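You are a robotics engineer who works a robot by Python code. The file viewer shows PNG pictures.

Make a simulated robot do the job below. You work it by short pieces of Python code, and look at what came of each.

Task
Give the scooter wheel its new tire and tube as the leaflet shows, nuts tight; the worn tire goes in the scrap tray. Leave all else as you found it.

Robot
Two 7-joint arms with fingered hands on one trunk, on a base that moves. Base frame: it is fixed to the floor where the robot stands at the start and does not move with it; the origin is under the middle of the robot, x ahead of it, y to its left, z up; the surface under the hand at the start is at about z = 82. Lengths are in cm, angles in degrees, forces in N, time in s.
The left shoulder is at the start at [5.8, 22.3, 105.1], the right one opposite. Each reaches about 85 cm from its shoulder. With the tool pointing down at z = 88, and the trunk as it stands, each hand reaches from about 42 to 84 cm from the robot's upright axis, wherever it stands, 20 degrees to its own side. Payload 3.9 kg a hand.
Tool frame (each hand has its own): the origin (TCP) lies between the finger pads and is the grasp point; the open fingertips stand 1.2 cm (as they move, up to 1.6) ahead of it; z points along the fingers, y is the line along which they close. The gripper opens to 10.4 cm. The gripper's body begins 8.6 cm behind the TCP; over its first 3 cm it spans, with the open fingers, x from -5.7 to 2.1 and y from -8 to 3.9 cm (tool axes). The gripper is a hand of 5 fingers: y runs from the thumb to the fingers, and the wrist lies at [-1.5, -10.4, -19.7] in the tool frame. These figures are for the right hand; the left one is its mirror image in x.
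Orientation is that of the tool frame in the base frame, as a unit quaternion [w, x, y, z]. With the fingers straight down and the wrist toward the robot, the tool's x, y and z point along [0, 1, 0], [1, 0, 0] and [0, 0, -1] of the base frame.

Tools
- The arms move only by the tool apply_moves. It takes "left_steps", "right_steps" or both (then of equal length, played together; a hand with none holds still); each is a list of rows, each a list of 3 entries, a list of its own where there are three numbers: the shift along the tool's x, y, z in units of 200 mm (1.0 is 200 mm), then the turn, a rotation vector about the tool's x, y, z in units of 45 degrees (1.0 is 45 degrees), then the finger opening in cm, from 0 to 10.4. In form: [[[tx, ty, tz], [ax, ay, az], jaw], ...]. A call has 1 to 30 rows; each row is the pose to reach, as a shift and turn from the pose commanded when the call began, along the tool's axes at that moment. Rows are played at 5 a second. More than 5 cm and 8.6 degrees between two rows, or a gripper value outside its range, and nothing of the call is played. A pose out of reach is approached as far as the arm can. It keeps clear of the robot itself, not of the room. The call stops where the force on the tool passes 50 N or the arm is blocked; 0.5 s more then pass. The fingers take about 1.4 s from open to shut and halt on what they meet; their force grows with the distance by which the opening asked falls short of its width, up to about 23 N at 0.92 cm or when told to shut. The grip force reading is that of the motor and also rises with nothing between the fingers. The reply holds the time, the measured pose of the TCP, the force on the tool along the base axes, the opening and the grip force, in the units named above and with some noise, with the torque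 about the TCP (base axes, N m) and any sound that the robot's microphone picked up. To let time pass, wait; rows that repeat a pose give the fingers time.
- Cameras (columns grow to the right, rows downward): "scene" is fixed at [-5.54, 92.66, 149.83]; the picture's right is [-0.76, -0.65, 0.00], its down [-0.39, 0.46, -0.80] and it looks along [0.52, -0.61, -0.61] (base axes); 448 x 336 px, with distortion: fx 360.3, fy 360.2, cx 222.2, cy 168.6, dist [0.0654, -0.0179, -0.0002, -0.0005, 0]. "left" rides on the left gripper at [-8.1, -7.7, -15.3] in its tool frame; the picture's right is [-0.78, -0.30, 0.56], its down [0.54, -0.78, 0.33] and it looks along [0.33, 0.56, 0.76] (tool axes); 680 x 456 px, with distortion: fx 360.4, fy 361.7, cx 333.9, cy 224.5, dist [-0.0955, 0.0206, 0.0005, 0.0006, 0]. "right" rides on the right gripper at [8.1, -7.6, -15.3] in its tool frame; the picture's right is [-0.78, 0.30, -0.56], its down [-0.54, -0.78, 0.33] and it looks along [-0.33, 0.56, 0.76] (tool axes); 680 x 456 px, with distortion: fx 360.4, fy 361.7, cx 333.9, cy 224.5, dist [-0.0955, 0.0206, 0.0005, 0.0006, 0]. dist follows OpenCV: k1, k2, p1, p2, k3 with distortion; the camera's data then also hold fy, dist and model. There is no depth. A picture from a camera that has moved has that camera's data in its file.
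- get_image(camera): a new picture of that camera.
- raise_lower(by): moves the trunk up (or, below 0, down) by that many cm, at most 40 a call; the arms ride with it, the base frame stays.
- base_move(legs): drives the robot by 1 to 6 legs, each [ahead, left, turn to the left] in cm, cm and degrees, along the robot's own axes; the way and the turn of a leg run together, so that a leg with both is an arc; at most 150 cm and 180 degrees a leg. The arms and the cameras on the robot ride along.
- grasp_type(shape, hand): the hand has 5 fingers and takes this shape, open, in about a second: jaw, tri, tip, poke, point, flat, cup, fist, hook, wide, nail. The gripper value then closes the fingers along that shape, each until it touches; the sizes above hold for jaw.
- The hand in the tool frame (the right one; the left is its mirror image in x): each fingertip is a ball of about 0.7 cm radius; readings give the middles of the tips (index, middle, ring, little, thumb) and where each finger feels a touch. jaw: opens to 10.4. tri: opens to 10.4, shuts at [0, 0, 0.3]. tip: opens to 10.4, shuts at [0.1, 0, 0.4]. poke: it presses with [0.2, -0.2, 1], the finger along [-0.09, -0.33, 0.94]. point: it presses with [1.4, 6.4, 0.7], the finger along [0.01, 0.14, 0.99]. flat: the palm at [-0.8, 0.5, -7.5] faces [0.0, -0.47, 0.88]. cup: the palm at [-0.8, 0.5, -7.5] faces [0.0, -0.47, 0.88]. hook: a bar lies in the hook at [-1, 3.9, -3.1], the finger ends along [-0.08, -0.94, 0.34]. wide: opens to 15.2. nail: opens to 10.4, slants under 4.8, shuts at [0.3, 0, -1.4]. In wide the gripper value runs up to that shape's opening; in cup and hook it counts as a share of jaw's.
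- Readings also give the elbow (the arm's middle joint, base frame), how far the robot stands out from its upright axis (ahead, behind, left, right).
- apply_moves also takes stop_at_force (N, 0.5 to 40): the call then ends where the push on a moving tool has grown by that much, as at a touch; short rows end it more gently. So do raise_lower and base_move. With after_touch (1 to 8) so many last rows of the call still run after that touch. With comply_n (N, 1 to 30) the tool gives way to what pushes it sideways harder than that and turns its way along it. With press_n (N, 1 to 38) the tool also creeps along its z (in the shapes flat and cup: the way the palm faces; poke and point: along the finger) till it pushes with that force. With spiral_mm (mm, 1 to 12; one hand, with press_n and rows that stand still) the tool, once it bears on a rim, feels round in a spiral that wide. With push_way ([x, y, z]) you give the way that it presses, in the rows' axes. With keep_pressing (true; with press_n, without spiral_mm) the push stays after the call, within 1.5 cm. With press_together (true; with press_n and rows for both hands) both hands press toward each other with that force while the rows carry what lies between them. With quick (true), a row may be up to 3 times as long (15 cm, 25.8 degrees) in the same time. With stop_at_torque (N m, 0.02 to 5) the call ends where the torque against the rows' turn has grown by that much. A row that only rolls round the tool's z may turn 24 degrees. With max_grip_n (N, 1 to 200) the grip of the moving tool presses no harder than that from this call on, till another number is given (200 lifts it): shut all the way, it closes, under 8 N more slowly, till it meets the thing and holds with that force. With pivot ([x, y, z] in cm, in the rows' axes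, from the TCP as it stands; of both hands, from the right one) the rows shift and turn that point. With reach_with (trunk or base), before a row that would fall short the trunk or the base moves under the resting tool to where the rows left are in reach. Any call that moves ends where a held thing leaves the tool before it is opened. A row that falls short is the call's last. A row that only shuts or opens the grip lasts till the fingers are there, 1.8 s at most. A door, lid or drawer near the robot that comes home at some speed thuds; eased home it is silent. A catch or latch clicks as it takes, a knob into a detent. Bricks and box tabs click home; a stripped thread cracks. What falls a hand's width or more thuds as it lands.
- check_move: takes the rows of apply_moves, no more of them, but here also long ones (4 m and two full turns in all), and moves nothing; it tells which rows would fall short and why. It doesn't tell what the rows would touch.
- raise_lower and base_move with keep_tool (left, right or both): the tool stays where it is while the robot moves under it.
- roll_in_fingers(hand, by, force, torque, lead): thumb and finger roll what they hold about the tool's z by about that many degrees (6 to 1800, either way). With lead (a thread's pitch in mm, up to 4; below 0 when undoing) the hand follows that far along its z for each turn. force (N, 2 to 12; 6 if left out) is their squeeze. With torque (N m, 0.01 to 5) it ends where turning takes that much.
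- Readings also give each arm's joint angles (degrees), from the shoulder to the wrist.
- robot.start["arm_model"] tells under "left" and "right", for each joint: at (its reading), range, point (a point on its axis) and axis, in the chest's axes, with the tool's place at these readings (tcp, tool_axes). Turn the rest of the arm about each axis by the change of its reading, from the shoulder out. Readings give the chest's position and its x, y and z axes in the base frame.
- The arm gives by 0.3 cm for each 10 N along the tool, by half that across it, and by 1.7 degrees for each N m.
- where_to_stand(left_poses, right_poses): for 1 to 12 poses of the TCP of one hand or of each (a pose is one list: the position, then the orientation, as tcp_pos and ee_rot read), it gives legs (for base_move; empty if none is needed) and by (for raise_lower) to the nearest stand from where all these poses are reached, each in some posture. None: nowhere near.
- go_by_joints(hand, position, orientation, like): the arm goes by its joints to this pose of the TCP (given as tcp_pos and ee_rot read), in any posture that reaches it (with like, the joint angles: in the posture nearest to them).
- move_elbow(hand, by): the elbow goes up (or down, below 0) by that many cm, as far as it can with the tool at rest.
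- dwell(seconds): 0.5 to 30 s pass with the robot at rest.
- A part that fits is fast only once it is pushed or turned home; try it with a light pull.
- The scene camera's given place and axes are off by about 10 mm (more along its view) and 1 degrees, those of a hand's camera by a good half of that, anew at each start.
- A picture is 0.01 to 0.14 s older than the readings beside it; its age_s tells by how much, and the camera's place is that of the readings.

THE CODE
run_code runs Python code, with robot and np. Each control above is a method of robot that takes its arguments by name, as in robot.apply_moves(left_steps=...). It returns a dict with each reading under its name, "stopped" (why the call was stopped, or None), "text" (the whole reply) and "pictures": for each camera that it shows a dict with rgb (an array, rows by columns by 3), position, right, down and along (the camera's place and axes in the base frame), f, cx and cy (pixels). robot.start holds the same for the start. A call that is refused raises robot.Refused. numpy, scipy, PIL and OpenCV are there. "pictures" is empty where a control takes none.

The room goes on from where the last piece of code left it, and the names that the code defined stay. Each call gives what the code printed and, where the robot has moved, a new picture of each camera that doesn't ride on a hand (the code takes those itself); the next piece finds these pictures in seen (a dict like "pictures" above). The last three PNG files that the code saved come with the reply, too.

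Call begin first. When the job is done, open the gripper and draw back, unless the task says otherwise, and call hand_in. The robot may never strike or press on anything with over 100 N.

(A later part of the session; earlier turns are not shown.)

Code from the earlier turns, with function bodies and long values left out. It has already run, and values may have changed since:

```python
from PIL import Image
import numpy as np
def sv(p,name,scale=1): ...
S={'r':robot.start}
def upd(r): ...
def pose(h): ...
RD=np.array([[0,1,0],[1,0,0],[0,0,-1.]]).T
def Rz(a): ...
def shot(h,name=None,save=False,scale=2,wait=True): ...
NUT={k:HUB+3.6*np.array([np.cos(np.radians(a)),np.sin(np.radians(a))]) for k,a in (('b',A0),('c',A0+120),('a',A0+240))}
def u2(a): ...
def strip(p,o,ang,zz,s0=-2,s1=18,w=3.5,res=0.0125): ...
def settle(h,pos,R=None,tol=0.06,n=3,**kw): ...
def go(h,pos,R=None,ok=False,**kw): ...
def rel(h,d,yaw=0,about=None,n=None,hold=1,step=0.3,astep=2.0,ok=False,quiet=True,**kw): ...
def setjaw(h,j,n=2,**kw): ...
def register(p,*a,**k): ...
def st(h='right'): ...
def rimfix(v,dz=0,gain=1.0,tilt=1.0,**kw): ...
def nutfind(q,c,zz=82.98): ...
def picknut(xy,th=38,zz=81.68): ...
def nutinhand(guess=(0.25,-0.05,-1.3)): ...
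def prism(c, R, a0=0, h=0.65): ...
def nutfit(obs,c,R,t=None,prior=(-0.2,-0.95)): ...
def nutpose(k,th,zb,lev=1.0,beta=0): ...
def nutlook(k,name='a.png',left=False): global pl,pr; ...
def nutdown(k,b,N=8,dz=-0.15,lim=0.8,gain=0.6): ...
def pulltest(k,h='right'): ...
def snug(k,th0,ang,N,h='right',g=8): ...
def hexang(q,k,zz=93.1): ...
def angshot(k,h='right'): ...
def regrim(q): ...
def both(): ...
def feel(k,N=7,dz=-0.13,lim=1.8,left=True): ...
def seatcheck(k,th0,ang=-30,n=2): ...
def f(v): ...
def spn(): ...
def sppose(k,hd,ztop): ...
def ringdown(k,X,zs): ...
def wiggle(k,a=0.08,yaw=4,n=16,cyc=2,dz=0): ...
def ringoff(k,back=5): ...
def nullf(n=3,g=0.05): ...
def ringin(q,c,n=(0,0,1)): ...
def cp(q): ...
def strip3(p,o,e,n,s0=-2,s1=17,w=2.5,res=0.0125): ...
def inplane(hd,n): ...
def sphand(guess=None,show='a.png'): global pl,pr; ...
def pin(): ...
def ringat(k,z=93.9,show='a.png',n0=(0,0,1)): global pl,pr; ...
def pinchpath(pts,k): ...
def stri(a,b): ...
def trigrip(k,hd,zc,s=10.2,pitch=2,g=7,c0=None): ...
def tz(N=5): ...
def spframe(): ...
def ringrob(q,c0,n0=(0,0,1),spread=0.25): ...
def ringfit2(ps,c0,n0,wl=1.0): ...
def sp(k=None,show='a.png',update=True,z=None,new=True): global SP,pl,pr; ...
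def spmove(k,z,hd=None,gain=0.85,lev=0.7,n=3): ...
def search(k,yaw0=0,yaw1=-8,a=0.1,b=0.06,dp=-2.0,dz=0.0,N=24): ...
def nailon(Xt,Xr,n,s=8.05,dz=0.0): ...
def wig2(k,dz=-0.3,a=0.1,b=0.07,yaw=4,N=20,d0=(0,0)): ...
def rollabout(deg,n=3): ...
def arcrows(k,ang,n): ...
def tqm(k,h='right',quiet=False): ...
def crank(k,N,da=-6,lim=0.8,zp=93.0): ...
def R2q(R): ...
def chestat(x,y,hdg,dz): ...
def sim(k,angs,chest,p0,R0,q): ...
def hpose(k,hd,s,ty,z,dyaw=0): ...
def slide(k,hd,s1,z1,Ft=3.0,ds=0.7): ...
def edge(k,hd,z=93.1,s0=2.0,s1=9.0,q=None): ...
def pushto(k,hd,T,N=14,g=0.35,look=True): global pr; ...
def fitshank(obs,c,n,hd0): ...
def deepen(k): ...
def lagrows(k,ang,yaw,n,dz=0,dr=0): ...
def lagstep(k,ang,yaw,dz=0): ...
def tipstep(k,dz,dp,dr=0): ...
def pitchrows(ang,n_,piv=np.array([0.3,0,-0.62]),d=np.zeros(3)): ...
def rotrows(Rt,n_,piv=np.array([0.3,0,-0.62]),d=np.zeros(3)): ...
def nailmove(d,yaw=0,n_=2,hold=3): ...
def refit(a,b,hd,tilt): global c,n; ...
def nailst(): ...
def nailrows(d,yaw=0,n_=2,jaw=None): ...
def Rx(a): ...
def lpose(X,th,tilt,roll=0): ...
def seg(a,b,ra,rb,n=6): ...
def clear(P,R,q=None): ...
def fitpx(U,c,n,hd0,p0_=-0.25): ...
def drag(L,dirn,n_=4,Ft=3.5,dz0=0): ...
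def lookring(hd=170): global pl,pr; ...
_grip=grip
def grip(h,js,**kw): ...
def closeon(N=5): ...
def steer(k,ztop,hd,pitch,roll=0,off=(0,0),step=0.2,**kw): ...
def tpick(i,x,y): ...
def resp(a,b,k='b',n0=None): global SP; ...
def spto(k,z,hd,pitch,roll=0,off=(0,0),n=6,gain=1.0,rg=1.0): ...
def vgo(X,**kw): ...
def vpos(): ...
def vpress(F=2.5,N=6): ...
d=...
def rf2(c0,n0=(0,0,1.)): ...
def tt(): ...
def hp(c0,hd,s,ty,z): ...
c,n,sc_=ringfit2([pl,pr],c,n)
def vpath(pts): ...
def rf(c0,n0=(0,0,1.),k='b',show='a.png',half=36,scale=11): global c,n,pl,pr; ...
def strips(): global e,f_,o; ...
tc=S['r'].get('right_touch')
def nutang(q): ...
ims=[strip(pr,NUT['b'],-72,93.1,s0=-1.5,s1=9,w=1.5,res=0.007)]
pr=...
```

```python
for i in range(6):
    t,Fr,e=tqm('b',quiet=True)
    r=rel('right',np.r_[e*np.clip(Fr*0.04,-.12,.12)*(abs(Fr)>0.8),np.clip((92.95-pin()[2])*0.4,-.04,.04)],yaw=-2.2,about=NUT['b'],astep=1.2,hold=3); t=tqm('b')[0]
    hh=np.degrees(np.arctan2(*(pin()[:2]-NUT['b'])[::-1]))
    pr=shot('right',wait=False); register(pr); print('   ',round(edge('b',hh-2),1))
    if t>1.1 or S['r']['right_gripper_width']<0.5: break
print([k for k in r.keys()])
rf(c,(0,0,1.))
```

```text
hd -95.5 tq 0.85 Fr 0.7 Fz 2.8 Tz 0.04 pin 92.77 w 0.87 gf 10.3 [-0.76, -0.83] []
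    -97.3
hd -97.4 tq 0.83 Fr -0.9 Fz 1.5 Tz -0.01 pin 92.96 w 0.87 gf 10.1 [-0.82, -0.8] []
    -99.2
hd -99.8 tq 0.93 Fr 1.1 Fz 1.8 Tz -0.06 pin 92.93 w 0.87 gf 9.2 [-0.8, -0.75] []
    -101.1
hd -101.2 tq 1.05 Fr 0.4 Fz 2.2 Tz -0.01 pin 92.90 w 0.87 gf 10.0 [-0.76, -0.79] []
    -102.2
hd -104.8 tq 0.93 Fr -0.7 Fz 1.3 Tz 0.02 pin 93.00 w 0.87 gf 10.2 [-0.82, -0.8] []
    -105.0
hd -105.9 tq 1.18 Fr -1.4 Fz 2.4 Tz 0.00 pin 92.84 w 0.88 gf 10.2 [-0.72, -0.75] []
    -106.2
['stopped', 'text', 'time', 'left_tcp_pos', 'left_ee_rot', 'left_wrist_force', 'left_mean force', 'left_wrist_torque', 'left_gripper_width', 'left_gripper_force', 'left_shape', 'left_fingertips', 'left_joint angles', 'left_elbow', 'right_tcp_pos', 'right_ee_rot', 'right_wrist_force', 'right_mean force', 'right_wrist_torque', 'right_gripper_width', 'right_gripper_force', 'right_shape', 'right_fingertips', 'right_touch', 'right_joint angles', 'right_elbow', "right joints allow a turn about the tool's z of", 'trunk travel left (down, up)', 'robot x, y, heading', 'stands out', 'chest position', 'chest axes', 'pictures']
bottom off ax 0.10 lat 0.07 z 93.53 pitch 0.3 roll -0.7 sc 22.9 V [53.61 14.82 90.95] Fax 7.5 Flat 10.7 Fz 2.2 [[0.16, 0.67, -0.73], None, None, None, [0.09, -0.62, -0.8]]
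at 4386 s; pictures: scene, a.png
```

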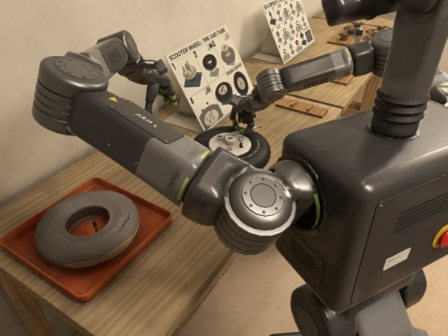

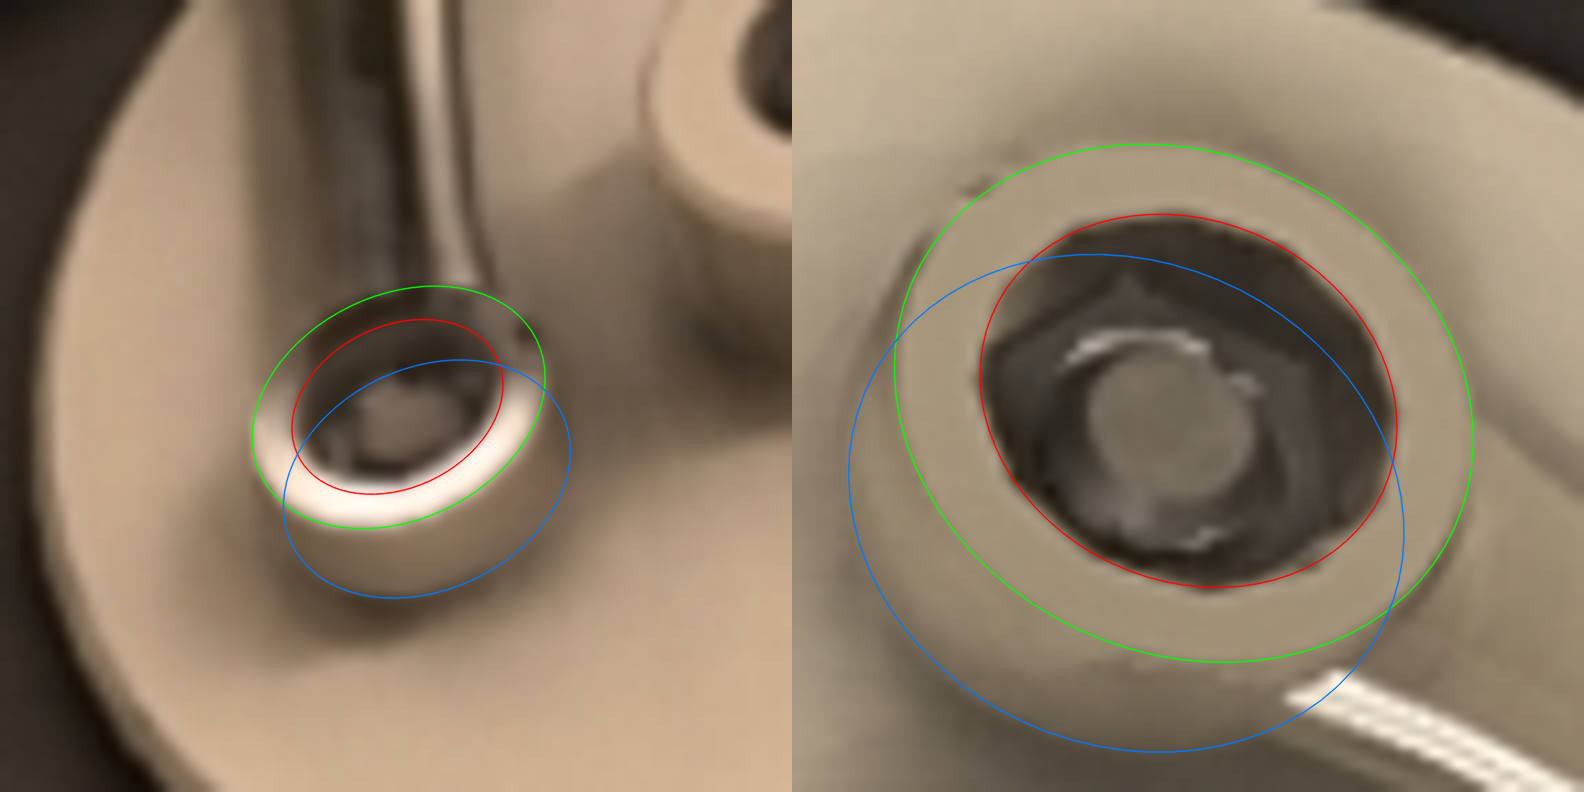

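```python
for i in range(7):
    t=lagstep('b',1.2,0)
    if t<0.2: break
r=_grip('right',[1.0,1.5,2.0,2.4,2.4]); st()
rel('right',[0,0,0.35],n=2,hold=2)
pr=shot('right',wait=False); register(pr); h0=edge('b',-106); print(h0)
ims=[strip(pr,NUT['b'],-105,93.1,s0=-1.5,s1=10,w=1.5,res=0.007)]
P,R=hpose('b',-105,11.3,0.0,92.1); go('right',P,R,step=0.4,astep=2,quiet=True,hold=2,stop_at_force=3); settle('right',P,R,tol=0.08,n=2); st()
rel('right',[0,0,-0.5],step=0.1,hold=3); st(); print(S['r'].get('right_touch'))
pr=shot('right',wait=False); register(pr); print(edge('b',-106),edge('b',-106,s0=2,s1=10))
ims.append(strip(pr,NUT['b'],-105,93.1,s0=-1.5,s1=10,w=1.5,res=0.007))
Image.fromarray(np.vstack(ims)).save('b.png'); sv(pr,'a.png',2)
```

```text
hd -105.7 tq 0.90 Fr -0.0 Fz 2.4 Tz -0.01 pin 92.81 w 0.88 gf 10.3 [-0.68, -0.82] []
hd -105.0 tq 0.68 Fr 0.9 Fz 2.5 Tz 0.00 pin 92.68 w 0.87 gf 10.5 [-0.8, -0.82] []
hd -103.8 tq 0.54 Fr 0.2 Fz 1.9 Tz 0.04 pin 92.91 w 0.86 gf 9.9 [-0.8, -0.82] []
hd -103.7 tq 0.38 Fr 0.5 Fz 1.9 Tz 0.04 pin 92.86 w 0.8 gf 10.1 [-0.79, -0.87] []
hd -103.4 tq 0.20 Fr 1.0 Fz 2.6 Tz 0.05 pin 92.71 w 0.79 gf 10.4 [-0.76, -0.77] []
right t 4395.6 pos [53.99, 14.71, 91.8] q [0.003, 0.811, 0.585, -0.001] F [0.0, 0.6, 0.2] T [-0.01, -0.01, 0.01] w 2.33 gf 0.2 stop None
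   >> left_mean force: [0.0, -0.16, 0.01]
   >> right_mean force: [0.69, -0.37, 0.63]
   >> right joints allow a turn about the tool's z of: [120.0, -130.0]
   tips [[0.22, 1.89, -1.26], [-0.86, -0.36, -4.87], [-2.54, -0.59, -5.6], [-3.63, -0.75, -6.19], [0.28, -1.95, -1.55]]
[53.99 14.71 91.8 ] F [0.69, -0.37, 0.63] Ttool [-0.01 -0.01 -0.01] w 2.33 gf 0.2 tipz [-1.26, -4.87, -5.6, -6.19, -1.55]
-103.50000000000004
[52.92 11.82 92.03] F [-0.4, -0.1, 0.0] Ttool [-0.01  0.    0.01] w 2.33 gf 0.0 tipz [-1.26, -4.87, -5.6, -6.19, -1.55]
[52.76 11.75 91.67] F [-0.11, -0.3, 0.43] Ttool [0.01 0.04 0.01] w 2.47 gf 0.2 tipz [-1.32, -4.87, -5.6, -6.19, -1.55]
None
-103.70000000000003 -103.70000000000003
at 4405 s; pictures: scene, b.png, a.png
```

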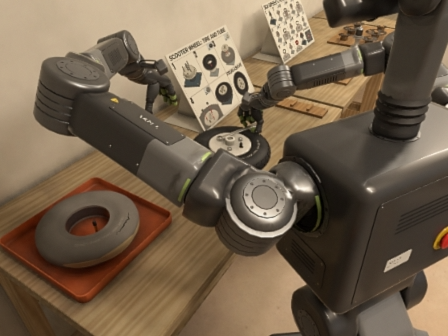

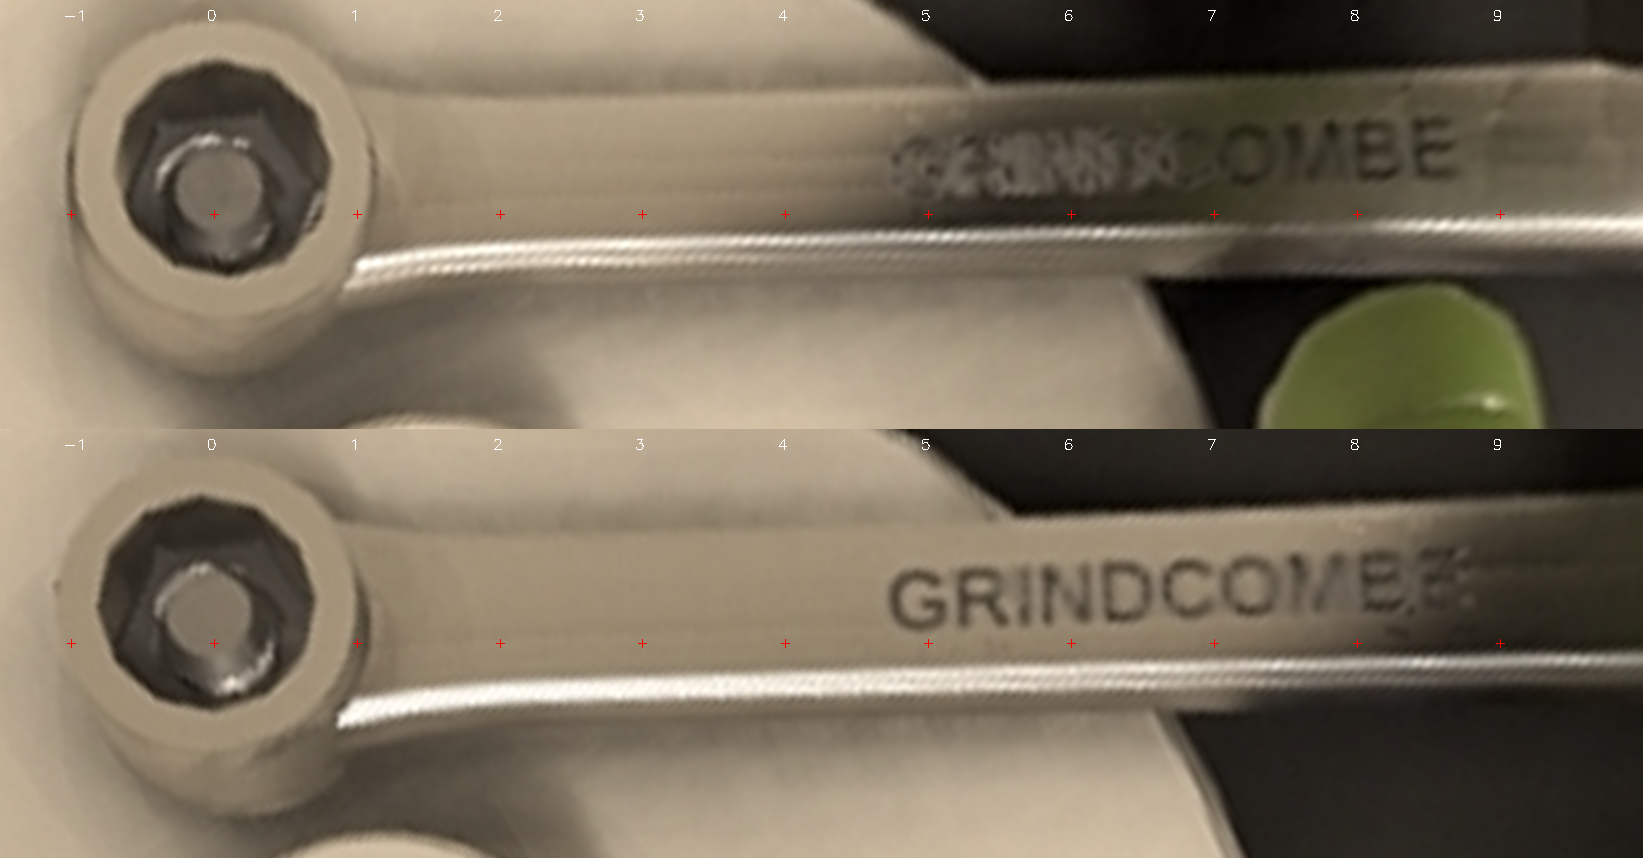

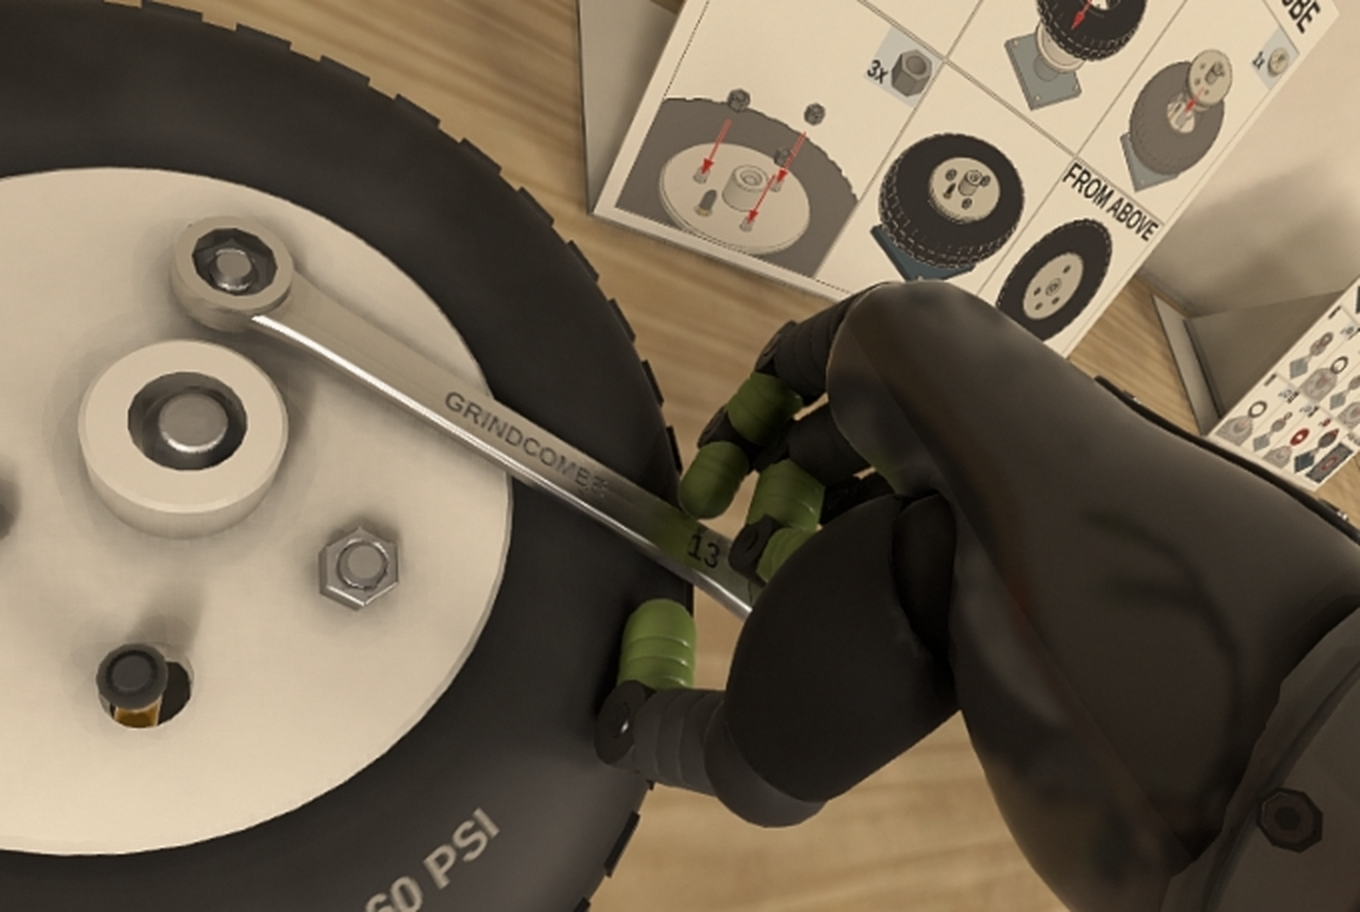

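```python
rel('right',[0,0,-0.1],n=1,hold=3); st()
for T in (0.3,0.6,0.8,1.0,1.2):
    a=pushto('b',-105,T)
    if a<-112: break
rf(c,(0,0,1.))
```

```text
[52.91 11.66 91.63] F [-0.05, -0.02, 0.02] Ttool [ 0.    0.05 -0.  ] w 2.47 gf 0.0 tipz [-1.32, -4.87, -5.6, -6.19, -1.55]
hd -107.2 tq 0.27 Fr -0.2 Fz 0.7 Tz 0.01 pin 92.51 w 2.47 gf 0.0 [-1.08, None] []
   handle -105.0 tip [0.17, 2.03, -1.4]
hd -107.9 tq 0.56 Fr -0.4 Fz 1.0 Tz 0.03 pin 92.64 w 2.36 gf 0.1 [-1.15, None] []
   handle -105.6 tip [0.2, 1.89, -1.37]
hd -109.0 tq 0.73 Fr -0.8 Fz 1.6 Tz -0.02 pin 92.72 w 2.42 gf 0.0 [-1.02, None] []
   handle -106.1 tip [0.18, 2.0, -1.38]
hd -109.3 tq 1.06 Fr -0.2 Fz 1.8 Tz -0.02 pin 92.80 w 2.4 gf 0.1 [-0.94, None] []
   handle -106.3 tip [0.16, 2.01, -1.47]
hd -109.5 tq 1.18 Fr 0.4 Fz 2.4 Tz -0.05 pin 92.83 w 2.38 gf 0.1 [-0.98, None] []
   handle -106.5 tip [0.19, 1.93, -1.33]
bottom off ax 0.05 lat 0.14 z 93.29 pitch 2.8 roll -1.5 sc 24.8 V [52.09 12.09 90.92] Fax 7.7 Flat 8.2 Fz 1.9 [[0.18, 1.46, -1.02], None, None, None, None]
at 4438 s; pictures: scene, a.png
```

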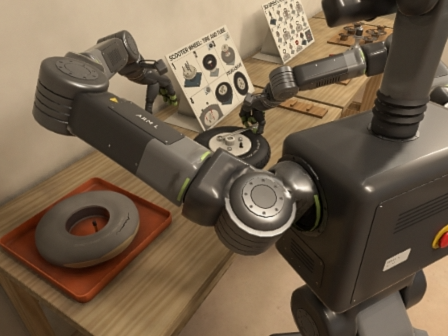

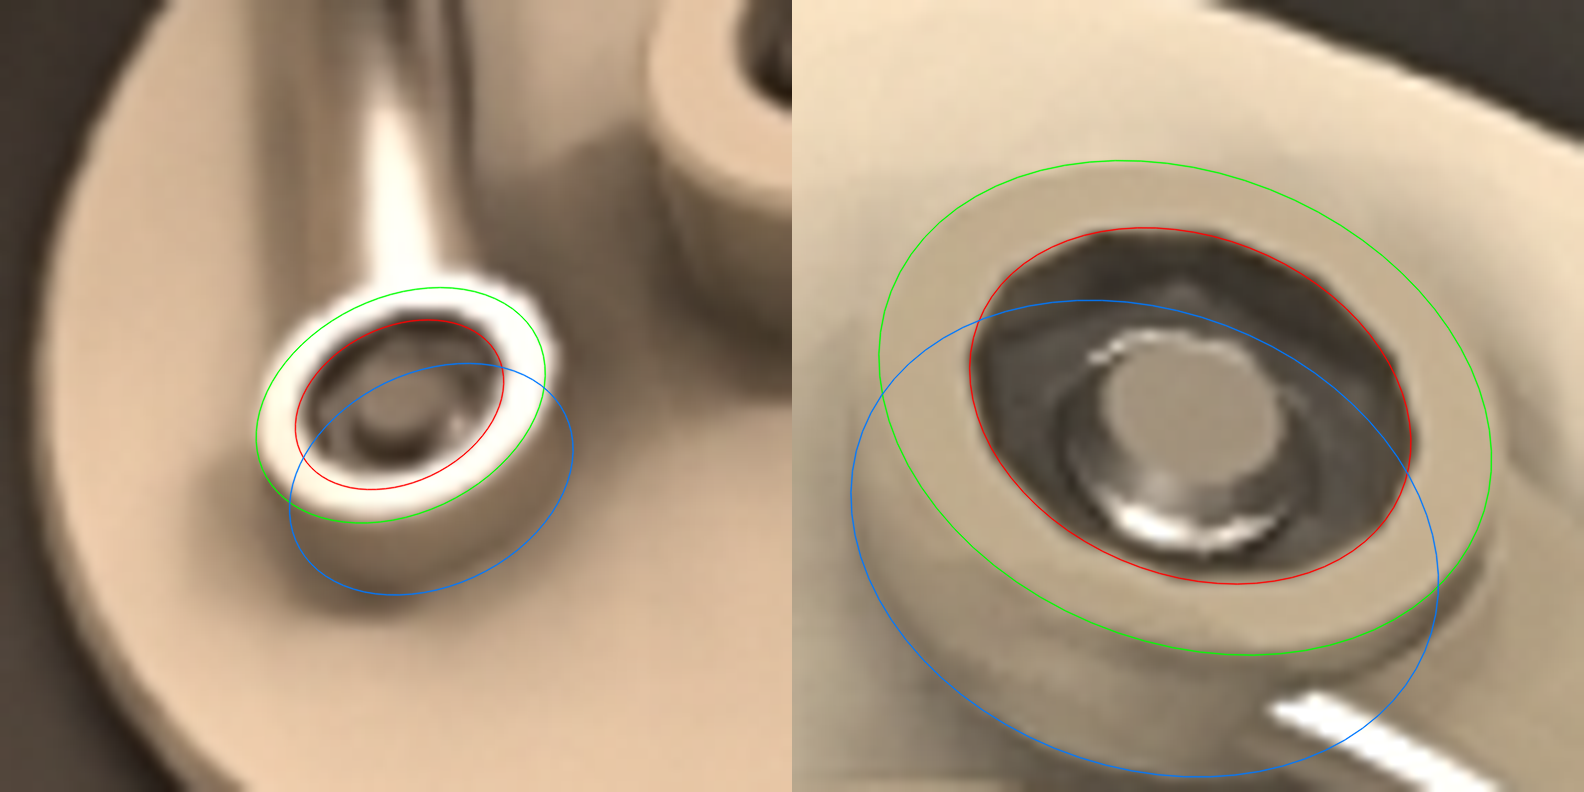

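```python
pushto('b',-105,0.0,look=False)
def nutview(q): return strip(q,NUT['b'],-98,93.1,s0=-1.2,s1=1.2,w=1.2,res=0.005)
pr=shot('right'); register(pr); ims=[nutview(pr)]; print(hexang(pr,'b'),edge('b',-104))
rel('right',[0,0,0.0],yaw=13,about=NUT['b'],astep=1.2,hold=3); tqm('b')
for T in (-0.15,-0.3,-0.45):
    hh=np.degrees(np.arctan2(*(pin()[:2]-NUT['b'])[::-1]))
    a=pushto('b',hh-3,T,N=10); ims.append(nutview(pr)); print(hexang(pr,'b'))
Image.fromarray((255*(np.hstack(ims)/255.)**0.6).astype(np.uint8)).save('a.png')
```

```text
hd -106.6 tq 0.04 Fr -0.1 Fz 0.7 Tz -0.01 pin 92.35 w 2.33 gf 0.1 [-1.08, None] []
30.0 -105.00000000000003
hd -94.1 tq -0.10 Fr -0.4 Fz 0.4 Tz 0.00 pin 92.44 w 2.4 gf 0.0 [None, -1.24] []
hd -94.1 tq -0.10 Fr -0.4 Fz 0.4 Tz 0.00 pin 92.44 w 2.4 gf 0.0 [None, -1.24] []
   handle -98.3 tip [0.27, 1.95, -1.41]
31.5
hd -92.5 tq -0.24 Fr -0.1 Fz 0.6 Tz 0.01 pin 92.45 w 2.39 gf 0.2 [None, -1.0] []
   handle -96.6 tip [0.27, 1.95, -1.41]
18.0
hd -92.4 tq -0.41 Fr -0.1 Fz 1.8 Tz 0.04 pin 92.40 w 2.4 gf 0.1 [None, -1.07] []
   handle -96.7 tip [0.27, 1.95, -1.41]
19.5
at 4470 s; pictures: scene, a.png
```

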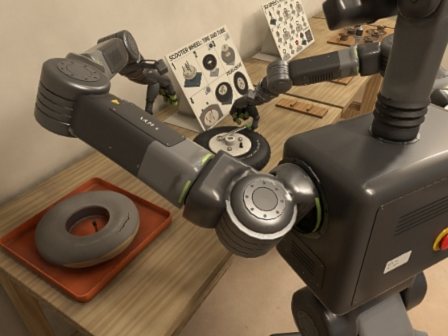

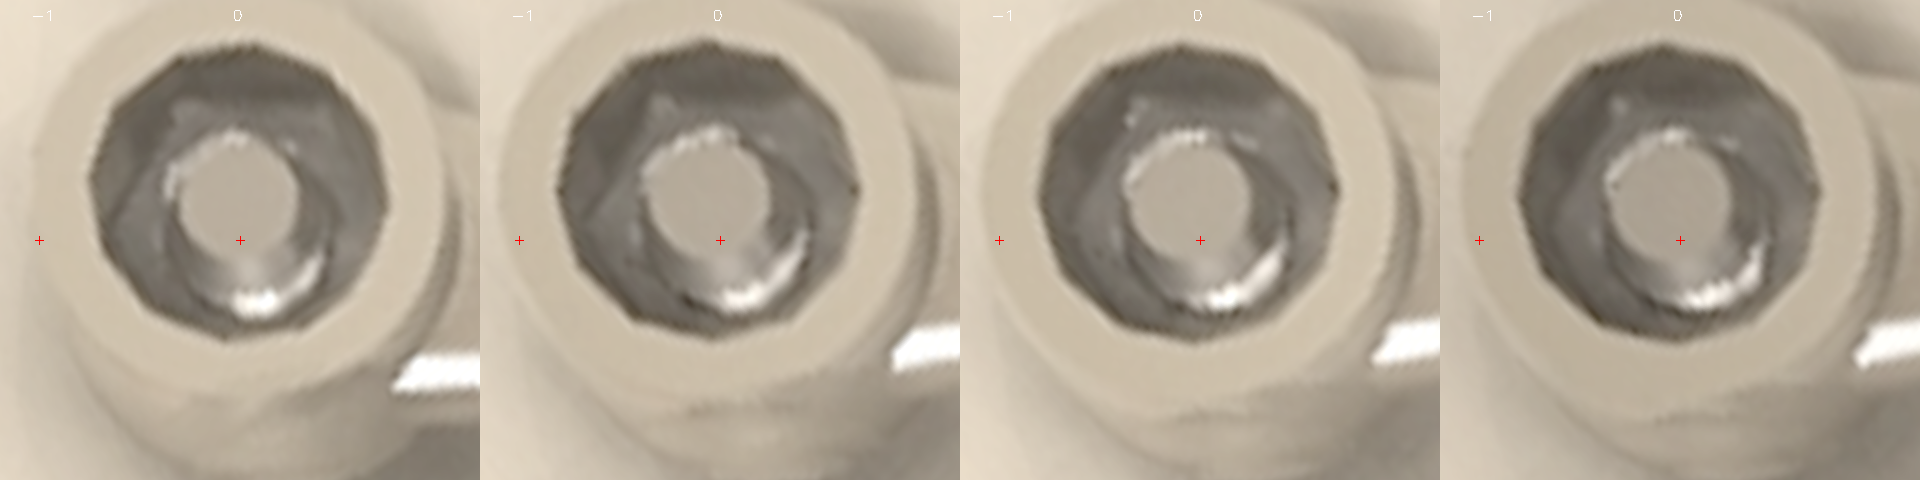

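```python
def stepto(sign,Tmax,dmax,step=0.1,N=28):
    global pr
    log=[]; a0=None
    for i in range(N):
        t,Fr,e=tqm('b',quiet=True); f=np.array([-e[1],e[0]])
        r=rel('right',np.r_[sign*step*f+e*np.clip(Fr*0.02,-.05,.05),0],n=1,hold=3)
        t,Fr,e=tqm('b',quiet=True); hh=np.degrees(np.arctan2(e[1],e[0]))
        pr=shot('right',wait=False); register(pr); a=edge('b',hh-sign*3.5); a0=a if a0 is None else a0
        snd=[l for l in r['text'].split('\n') if 'sound' in l or 'hear' in l or 'crack' in l]
        print('%.2f %.1f Fz %.1f'%(t,a,r['right_mean force'][2]),snd or '',end=' | ')
        if abs(t)>Tmax or abs(a-a0)>dmax or snd: break
    print()
stepto(+1,1.0,7,step=0.1,N=20)
```

```text
-0.56 -96.1 Fz 2.0  | -0.55 -96.0 Fz 1.5  | -0.67 -95.5 Fz 2.9  | -0.74 -95.2 Fz 2.3  | -0.73 -94.6 Fz 2.4  | -0.74 -94.2 Fz 2.6  | -0.70 -93.8 Fz 2.6  | -0.75 -93.2 Fz 3.0  | -0.68 -92.0 Fz 2.0  | -0.70 -92.0 Fz 2.5  | -0.74 -90.9 Fz 2.5  | -0.66 -90.8 Fz 2.2  | -0.74 -90.2 Fz 2.2  | -0.76 -89.8 Fz 2.9  | -0.67 -89.1 Fz 2.5  |
at 4503 s; pictures: scene
```

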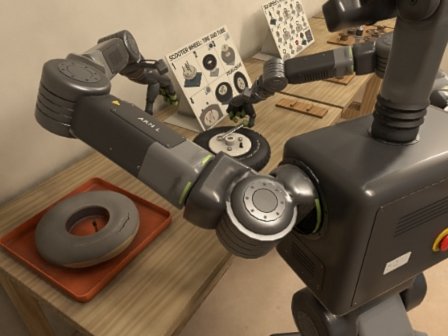

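```python
rel('right',[0,0,0.0],yaw=-15,about=NUT['b'],astep=1.2,hold=3); tqm('b')
stepto(-1,1.15,30,step=0.13,N=30)
tqm('b')
```

```text
hd -99.6 tq 0.07 Fr -0.1 Fz 0.2 Tz -0.01 pin 92.45 w 2.51 gf 0.0 [-0.88, None] []
0.03 -97.7 Fz -0.0  | 0.13 -97.9 Fz 0.3  | 0.21 -98.3 Fz 0.0  | 0.35 -98.6 Fz 0.7  | 0.45 -98.9 Fz 0.6  | 0.50 -99.4 Fz 1.3  | 0.69 -99.7 Fz 1.1  | 0.80 -100.0 Fz 1.7  | 0.81 -100.6 Fz 2.3  | 0.86 -101.4 Fz 1.2  | 0.88 -101.6 Fz 1.9  | 0.98 -102.1 Fz 1.1  | 0.91 -103.6 Fz 2.3  | 0.92 -103.7 Fz 1.7  | 0.97 -104.4 Fz 2.3  | 0.91 -104.7 Fz 2.4  | 0.90 -105.6 Fz 3.0  | 0.94 -106.2 Fz 2.7  | 1.16 -106.4 Fz 3.2  | 
hd -109.4 tq 1.16 Fr 0.0 Fz 3.2 Tz -0.01 pin 92.64 w 2.43 gf 0.0 [-0.98, None] []
at 4548 s; pictures: scene
```

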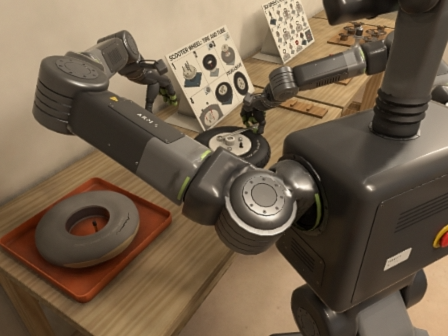

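```python
pushto('b',-106,0.0,look=False)
import linecache,re
ks=sorted([k for k in linecache.cache if re.match(r'code\d+$',k)],key=lambda k:int(k[4:]))
print(len(ks),ks[0],ks[-1])
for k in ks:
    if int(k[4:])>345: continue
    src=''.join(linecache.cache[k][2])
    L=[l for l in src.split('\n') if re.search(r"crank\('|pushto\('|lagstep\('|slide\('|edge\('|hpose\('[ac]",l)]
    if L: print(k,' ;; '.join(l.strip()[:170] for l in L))
```

```text
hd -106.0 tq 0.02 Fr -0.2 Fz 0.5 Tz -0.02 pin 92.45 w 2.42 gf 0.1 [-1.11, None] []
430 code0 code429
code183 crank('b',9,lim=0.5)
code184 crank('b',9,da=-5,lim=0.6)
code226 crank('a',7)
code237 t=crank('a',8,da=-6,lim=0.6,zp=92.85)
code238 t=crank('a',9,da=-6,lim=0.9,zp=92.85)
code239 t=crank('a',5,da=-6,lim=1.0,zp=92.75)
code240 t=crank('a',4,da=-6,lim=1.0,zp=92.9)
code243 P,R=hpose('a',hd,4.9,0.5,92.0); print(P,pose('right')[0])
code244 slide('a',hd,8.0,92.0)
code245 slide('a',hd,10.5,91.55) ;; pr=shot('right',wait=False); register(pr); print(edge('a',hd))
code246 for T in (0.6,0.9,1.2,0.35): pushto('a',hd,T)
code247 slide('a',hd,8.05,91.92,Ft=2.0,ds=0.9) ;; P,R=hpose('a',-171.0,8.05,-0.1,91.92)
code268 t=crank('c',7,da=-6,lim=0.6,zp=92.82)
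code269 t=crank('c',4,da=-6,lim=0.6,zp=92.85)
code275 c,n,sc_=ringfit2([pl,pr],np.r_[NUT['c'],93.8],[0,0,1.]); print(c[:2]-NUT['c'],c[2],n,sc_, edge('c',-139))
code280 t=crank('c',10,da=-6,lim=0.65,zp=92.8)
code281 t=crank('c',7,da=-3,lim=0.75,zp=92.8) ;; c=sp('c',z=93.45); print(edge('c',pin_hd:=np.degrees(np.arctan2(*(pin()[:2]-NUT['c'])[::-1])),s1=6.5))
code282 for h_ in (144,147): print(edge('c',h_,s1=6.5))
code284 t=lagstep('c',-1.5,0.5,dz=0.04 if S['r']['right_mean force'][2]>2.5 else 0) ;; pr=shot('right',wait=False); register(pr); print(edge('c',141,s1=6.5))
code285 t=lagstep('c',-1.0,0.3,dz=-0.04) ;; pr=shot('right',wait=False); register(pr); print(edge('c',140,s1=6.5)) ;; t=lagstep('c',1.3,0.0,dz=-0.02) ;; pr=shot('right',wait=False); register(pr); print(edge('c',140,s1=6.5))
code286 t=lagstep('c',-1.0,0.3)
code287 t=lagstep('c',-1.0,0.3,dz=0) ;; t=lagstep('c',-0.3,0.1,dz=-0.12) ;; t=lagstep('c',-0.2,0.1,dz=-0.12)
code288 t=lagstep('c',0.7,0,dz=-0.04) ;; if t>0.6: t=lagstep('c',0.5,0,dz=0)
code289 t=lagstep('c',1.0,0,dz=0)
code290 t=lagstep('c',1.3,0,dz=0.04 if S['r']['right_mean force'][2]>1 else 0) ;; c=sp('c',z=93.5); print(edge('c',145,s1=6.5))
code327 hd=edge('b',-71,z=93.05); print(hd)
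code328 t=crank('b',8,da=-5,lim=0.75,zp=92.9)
at 4560 s; pictures: scene
```

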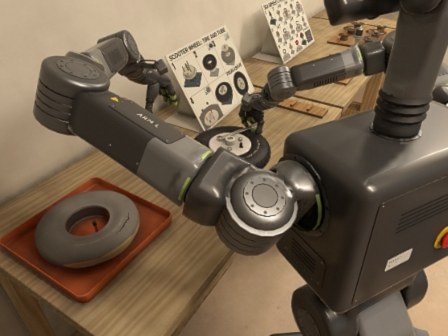

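```python
rel('right',[0,0,0.05],yaw=9.6,about=NUT['b'],astep=1.2,hold=3); tqm('b')
rel('right',[0,0,0.0],yaw=-2.5,about=NUT['b'],astep=1.2,hold=1)
pr=shot('right'); register(pr); print(edge('b',-101))
rel('right',[0,0,5.5],step=0.6,hold=1,stop_at_force=3)
go('left',[67,43,107],None,step=1.5,quiet=True,hold=1)
setjaw('right',3.0,n=3)
RR=Rz(-137+90)@RD
P=np.r_[NUT['b'],92.9]-RR@np.array([0.3,-0.08,0])
go('right',P+[0,0,4.2],RR,step=1.0,astep=4,quiet=True,hold=1); go('right',P+[0,0,1.0],RR,step=0.5,quiet=True,hold=1); go('right',P,RR,step=0.3,quiet=True,hold=2); settle('right',P,RR,tol=0.06,n=2); st()
rel('right',[0,0,-0.85],step=0.12,hold=3); st()
for i in range(7):
    if S['r']['right_mean force'][2]>0.9: break
    rel('right',[0,0,-0.07],n=1,hold=3)
st(); print(S['r'].get('right_touch'))
rf(np.r_[NUT['b'],93.45],half=60,scale=7)
```

```text
hd -96.8 tq -0.03 Fr -0.3 Fz -0.1 Tz -0.03 pin 92.54 w 2.34 gf 0.0 None []
-101.20000000000003
[55.83 22.51 92.86] F [-0.8, -0.5, 0.5] Ttool [ 0.02  0.01 -0.04] w 2.99 gf 0.0 tipz [-1.33, -4.87, -5.6, -6.19, -1.57]
[55.76 22.48 92.01] F [-0.27, 0.21, -0.08] Ttool [ 0.01  0.01 -0.01] w 2.99 gf 0.1 tipz [-1.33, -4.87, -5.6, -6.19, -1.57]
[55.69 22.5  91.71] F [-0.6, -1.15, 2.63] Ttool [-0.06  0.03  0.05] w 3.02 gf 0.0 tipz [-1.42, -4.87, -5.57, -6.17, -1.57]
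None
bottom off ax -0.01 lat -0.03 z 93.37 pitch 1.6 roll 0.9 sc 23.7 V [55.76 22.58 90.72] Fax 1.0 Flat -0.5 Fz 2.6 None
at 4593 s; pictures: scene, a.png
```

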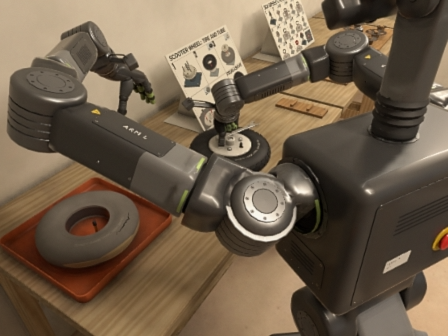

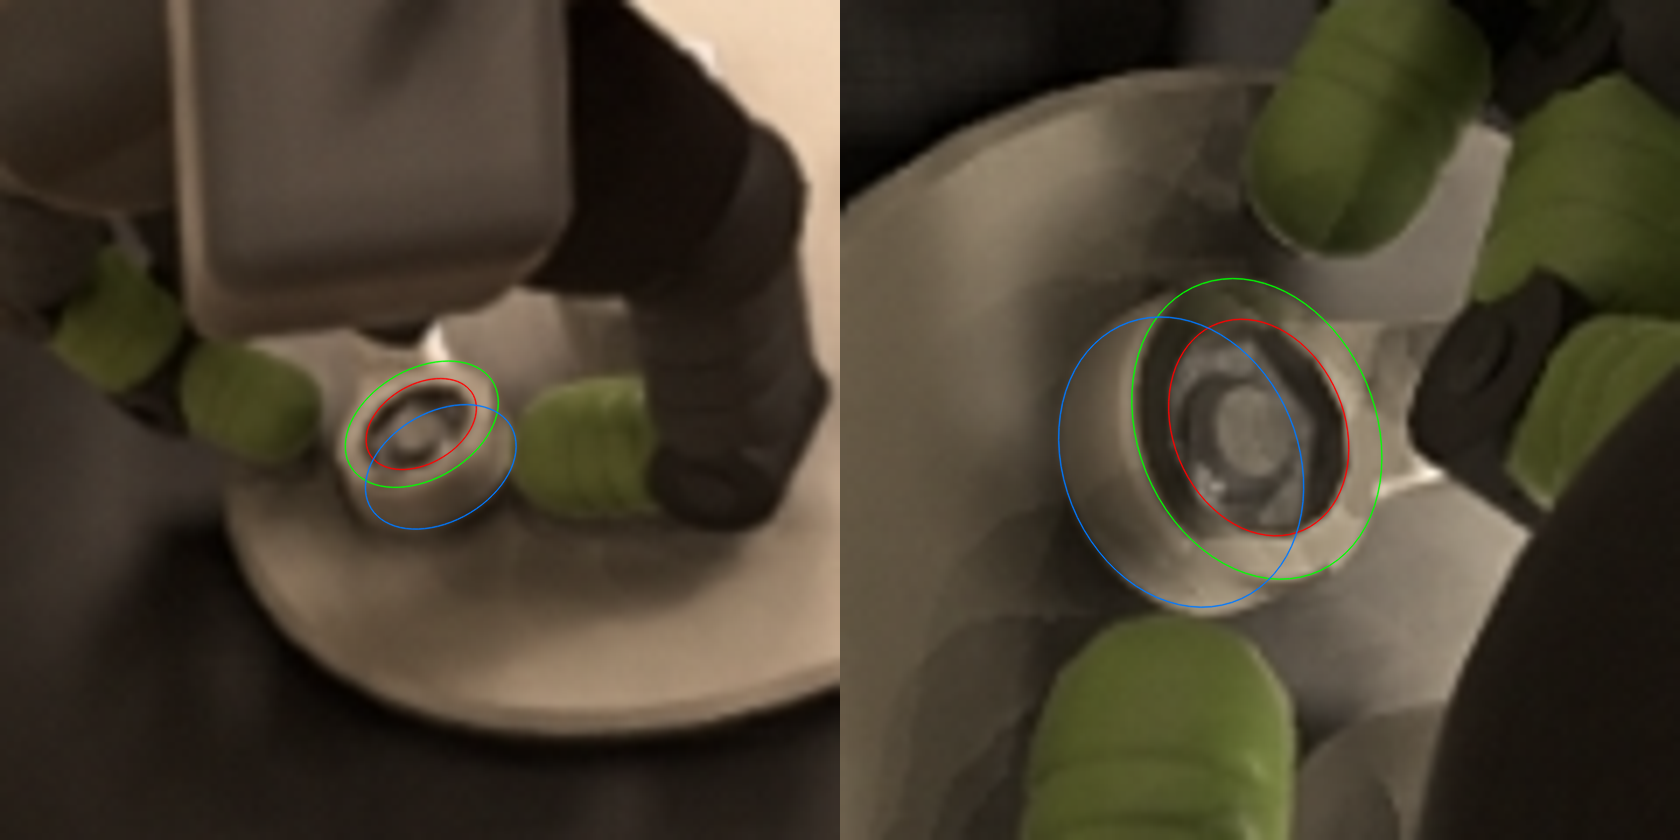

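```python
r=_grip('right',[2.6,0,0,0],max_grip_n=5); r=upd(robot.dwell(seconds=0.5)); tt()
pc=(pose('right')[0]+pose('right')[1]@np.array([0.35,0,0]))[:2]
for i in range(5):
    F=np.array(S['r']['right_mean force'])
    rel('right',np.r_[np.clip(F[:2]*0.03,-.05,.05),0.22],yaw=(1,-1,1,-1,0)[i],about=pc,n=3,hold=2); tt()
    if S['r']['right_mean force'][2]<-3.5: break
rf(np.r_[NUT['b'],94.4],half=60,scale=7)
```

```text
right t 4596.7 pos [55.72, 22.59, 91.71] q [0.0, 0.931, 0.365, -0.002] F [-0.7, 0.4, 1.5] T [0.0, 0.0, 0.0] w 1.58 gf 4.9 stop None
   >> left_mean force: [0.09, -0.04, 0.11]
   >> right_mean force: [-0.2, -0.09, 1.67]
   >> right_touch: [[0.53, 0.99, -0.77], -, -, -, [0.11, -1.11, -0.78]]
   >> right joints allow a turn about the tool's z of: [70.0, -160.0]
   tips [[0.3, 1.58, -1.4], [-0.84, -0.4, -5.35], [-2.47, -0.74, -5.97], [-3.59, -0.78, -6.65], [0.31, -1.6, -1.53]]
[55.72 22.59 91.72] [-0.34, -0.07, 1.49] w 1.57 [[0.47, 0.99, -0.79], [0.12, -1.08, -0.79]]
[55.78 22.51 91.86] [0.33, 2.18, -1.31] w 1.55 [[0.48, 1.03, -0.77], [0.18, -1.07, -0.8]]
[55.62 22.67 92.1 ] [-0.41, -1.41, -0.53] w 1.52 [[0.52, 1.16, -0.75], [0.09, -1.12, -0.85]]
[55.72 22.67 92.29] [-0.64, -1.27, -0.43] w 1.49 [[0.35, 1.0, -0.7], [0.14, -1.02, -0.73]]
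[55.84 22.59 92.56] [-0.27, -0.88, -0.1] w 1.48 [[0.3, 1.05, -0.75], [-0.06, -1.12, -0.73]]
[55.63 22.43 92.74] [-0.46, -0.24, -0.72] w 1.48 [[0.31, 0.95, -0.75], [-0.01, -1.09, -0.67]]
bottom off ax 0.36 lat -0.16 z 94.14 pitch 4.1 roll -5.2 sc 18.7 V [55.71 22.48 91.76] Fax -0.4 Flat -0.4 Fz -0.1 [[0.29, 0.99, -0.76], None, None, None, [0.0, -1.12, -0.93]]
at 4607 s; pictures: scene, a.png
```

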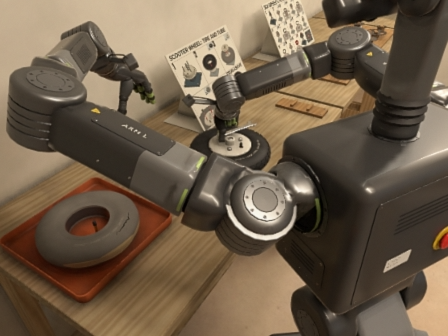

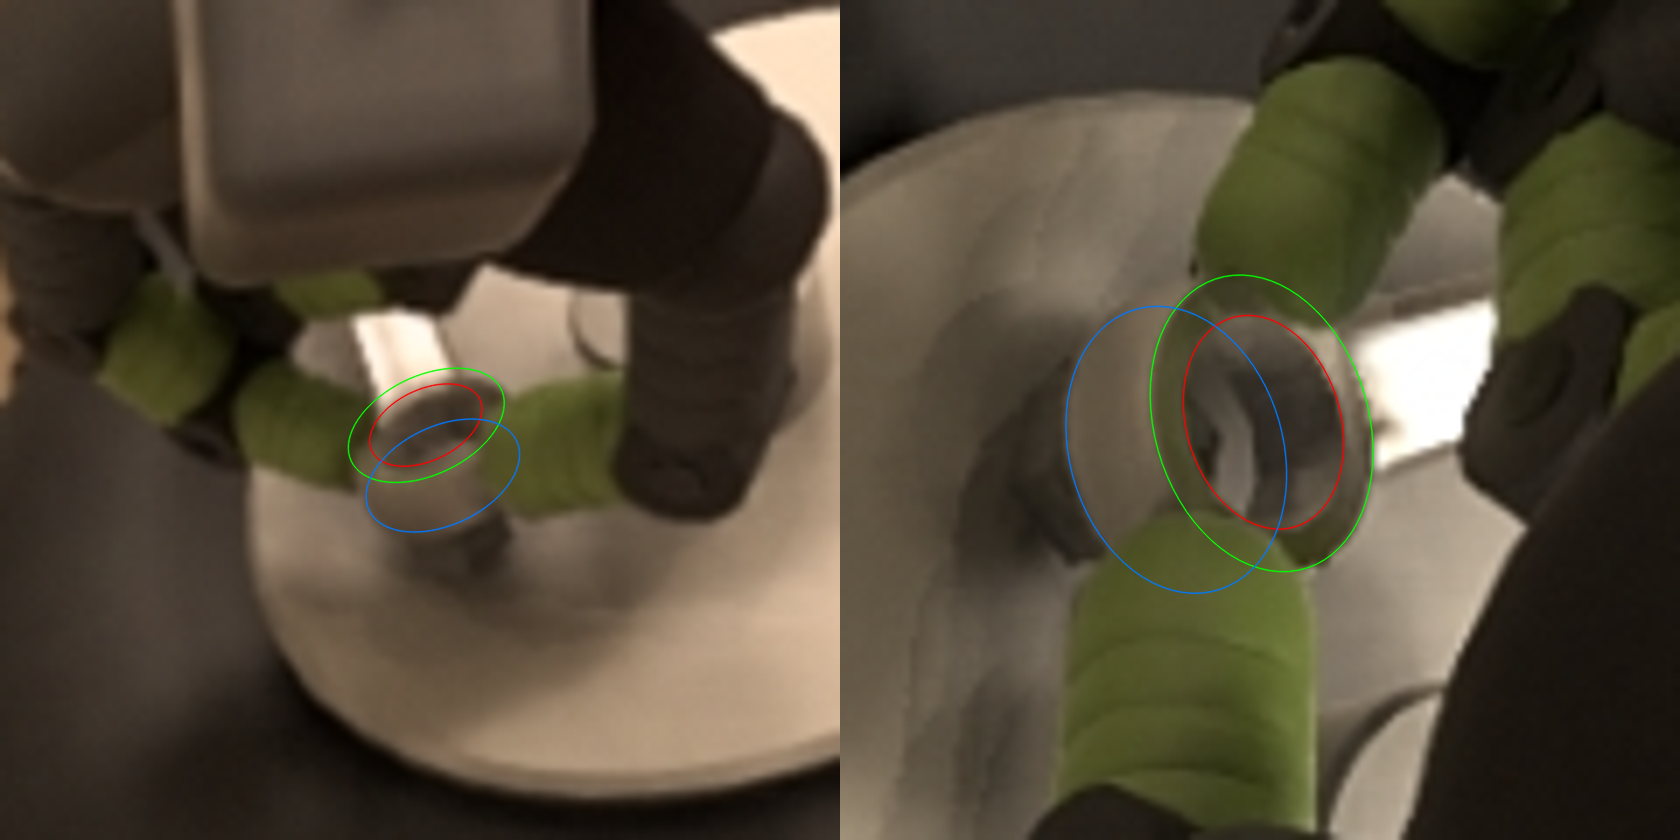

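```python
rel('right',[0,0,0.3],n=2,hold=1); tt()
tgt=NUT['b']+2.15*u2(20); d=tgt-c[:2]
rel('right',np.r_[d,0],step=0.2,hold=2); tt()
rel('right',[0,0,-1.05],step=0.15,hold=3); tt()
r=_grip('right',[1.7,2.1,2.5,2.8,2.8]); st()
rel('right',[0,0,4.0],step=0.4,hold=1,stop_at_force=3)
setjaw('right',2.4,n=2)
P,R=hp(tgt,-108,7.5,-0.1,95.0); go('right',P+[0,0,0.8],R,step=1,astep=4,quiet=True,hold=1); go('right',P,R,step=0.5,quiet=True,hold=1)
go('left',[66,36,104],None,step=1.5,quiet=True,hold=2)
HD0=-108
rf(np.r_[tgt,93.4],half=60,scale=7); strips()
```

```text
Traceback (most recent call last):
  File "code434", line 1, in <module>
    rel('right',[0,0,0.3],n=2,hold=1); tt()
                                       ~~^^
  File "code395", line 2, in tt
    r=S['r']; print(pose('right')[0].round(2),r['right_mean force'],'w',r['right_gripper_width'],r.get('right_touch') and [r['right_touch'][i] for i in (0,4)])
                                              ~^^^^^^^^^^^^^^^^^^^^
KeyError: 'right_mean force'
at 4610 s; pictures: scene
```

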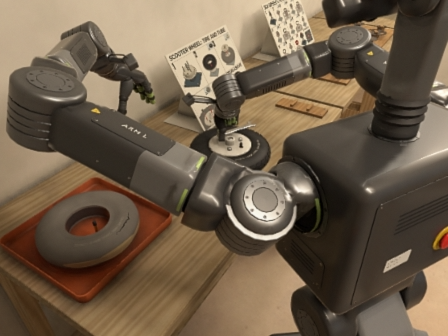

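```python
def tt():
    r=S['r']; print(pose('right')[0].round(2),r.get('right_mean force',r['right_wrist_force']),'w',r['right_gripper_width'],r.get('right_touch') and [r['right_touch'][i] for i in (0,4)])
tt()
tgt=NUT['b']+2.15*u2(20); d=tgt-c[:2]
rel('right',np.r_[d,0],step=0.2,hold=2); tt()
rel('right',[0,0,-1.05],step=0.15,hold=3); tt()
r=_grip('right',[1.7,2.1,2.5,2.8,2.8]); st()
rel('right',[0,0,4.0],step=0.4,hold=1,stop_at_force=3)
setjaw('right',2.4,n=2)
P,R=hp(tgt,-108,7.5,-0.1,95.0); go('right',P+[0,0,0.8],R,step=1,astep=4,quiet=True,hold=1); go('right',P,R,step=0.5,quiet=True,hold=1)
go('left',[66,36,104],None,step=1.5,quiet=True,hold=2)
HD0=-108
rf(np.r_[tgt,93.4],half=60,scale=7); strips()
```

```text
[55.64 22.55 92.91] [-0.3, -0.3, -0.2] w 1.45 [[0.26, 0.96, -0.84], [0.08, -1.08, -0.87]]
[57.68 23.82 93.1 ] [-0.12, -0.09, -0.04] w 1.45 [[0.51, 1.04, -0.74], [0.21, -1.05, -0.8]]
[57.79 23.72 92.07] [-0.36, 0.29, 0.17] w 1.43 [[0.07, 0.9, -1.09], [0.04, -1.12, -0.91]]
right t 4620.9 pos [57.7, 23.64, 92.02] q [0.0, 0.931, 0.366, 0.0] F [-1.2, 0.3, 0.4] T [0.01, 0.0, 0.02] w 2.76 gf 0.0 stop None
   >> left_mean force: [-0.03, 0.06, 0.08]
   >> right_mean force: [-0.08, 0.24, -0.1]
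   >> right joints allow a turn about the tool's z of: [60.0, -140.0]
   tips [[0.24, 2.07, -1.43], [-0.85, -0.44, -4.83], [-2.42, -0.48, -5.6], [-3.54, -0.81, -6.18], [0.18, -2.22, -1.51]]
[57.7  23.64 92.02] F [-0.08, 0.24, -0.1] Ttool [ 0.01  0.01 -0.02] w 2.76 gf 0.0 tipz [-1.43, -4.83, -5.6, -6.18, -1.51]
bottom off ax -1.71 lat 1.57 z 93.46 pitch 2.2 roll 1.3 sc 22.2 V [55.69 16.35 94.13] Fax -0.3 Flat 0.1 Fz 0.2 None
[57.898 23.917 93.457]
at 4633 s; pictures: scene, a.png, b.png
```

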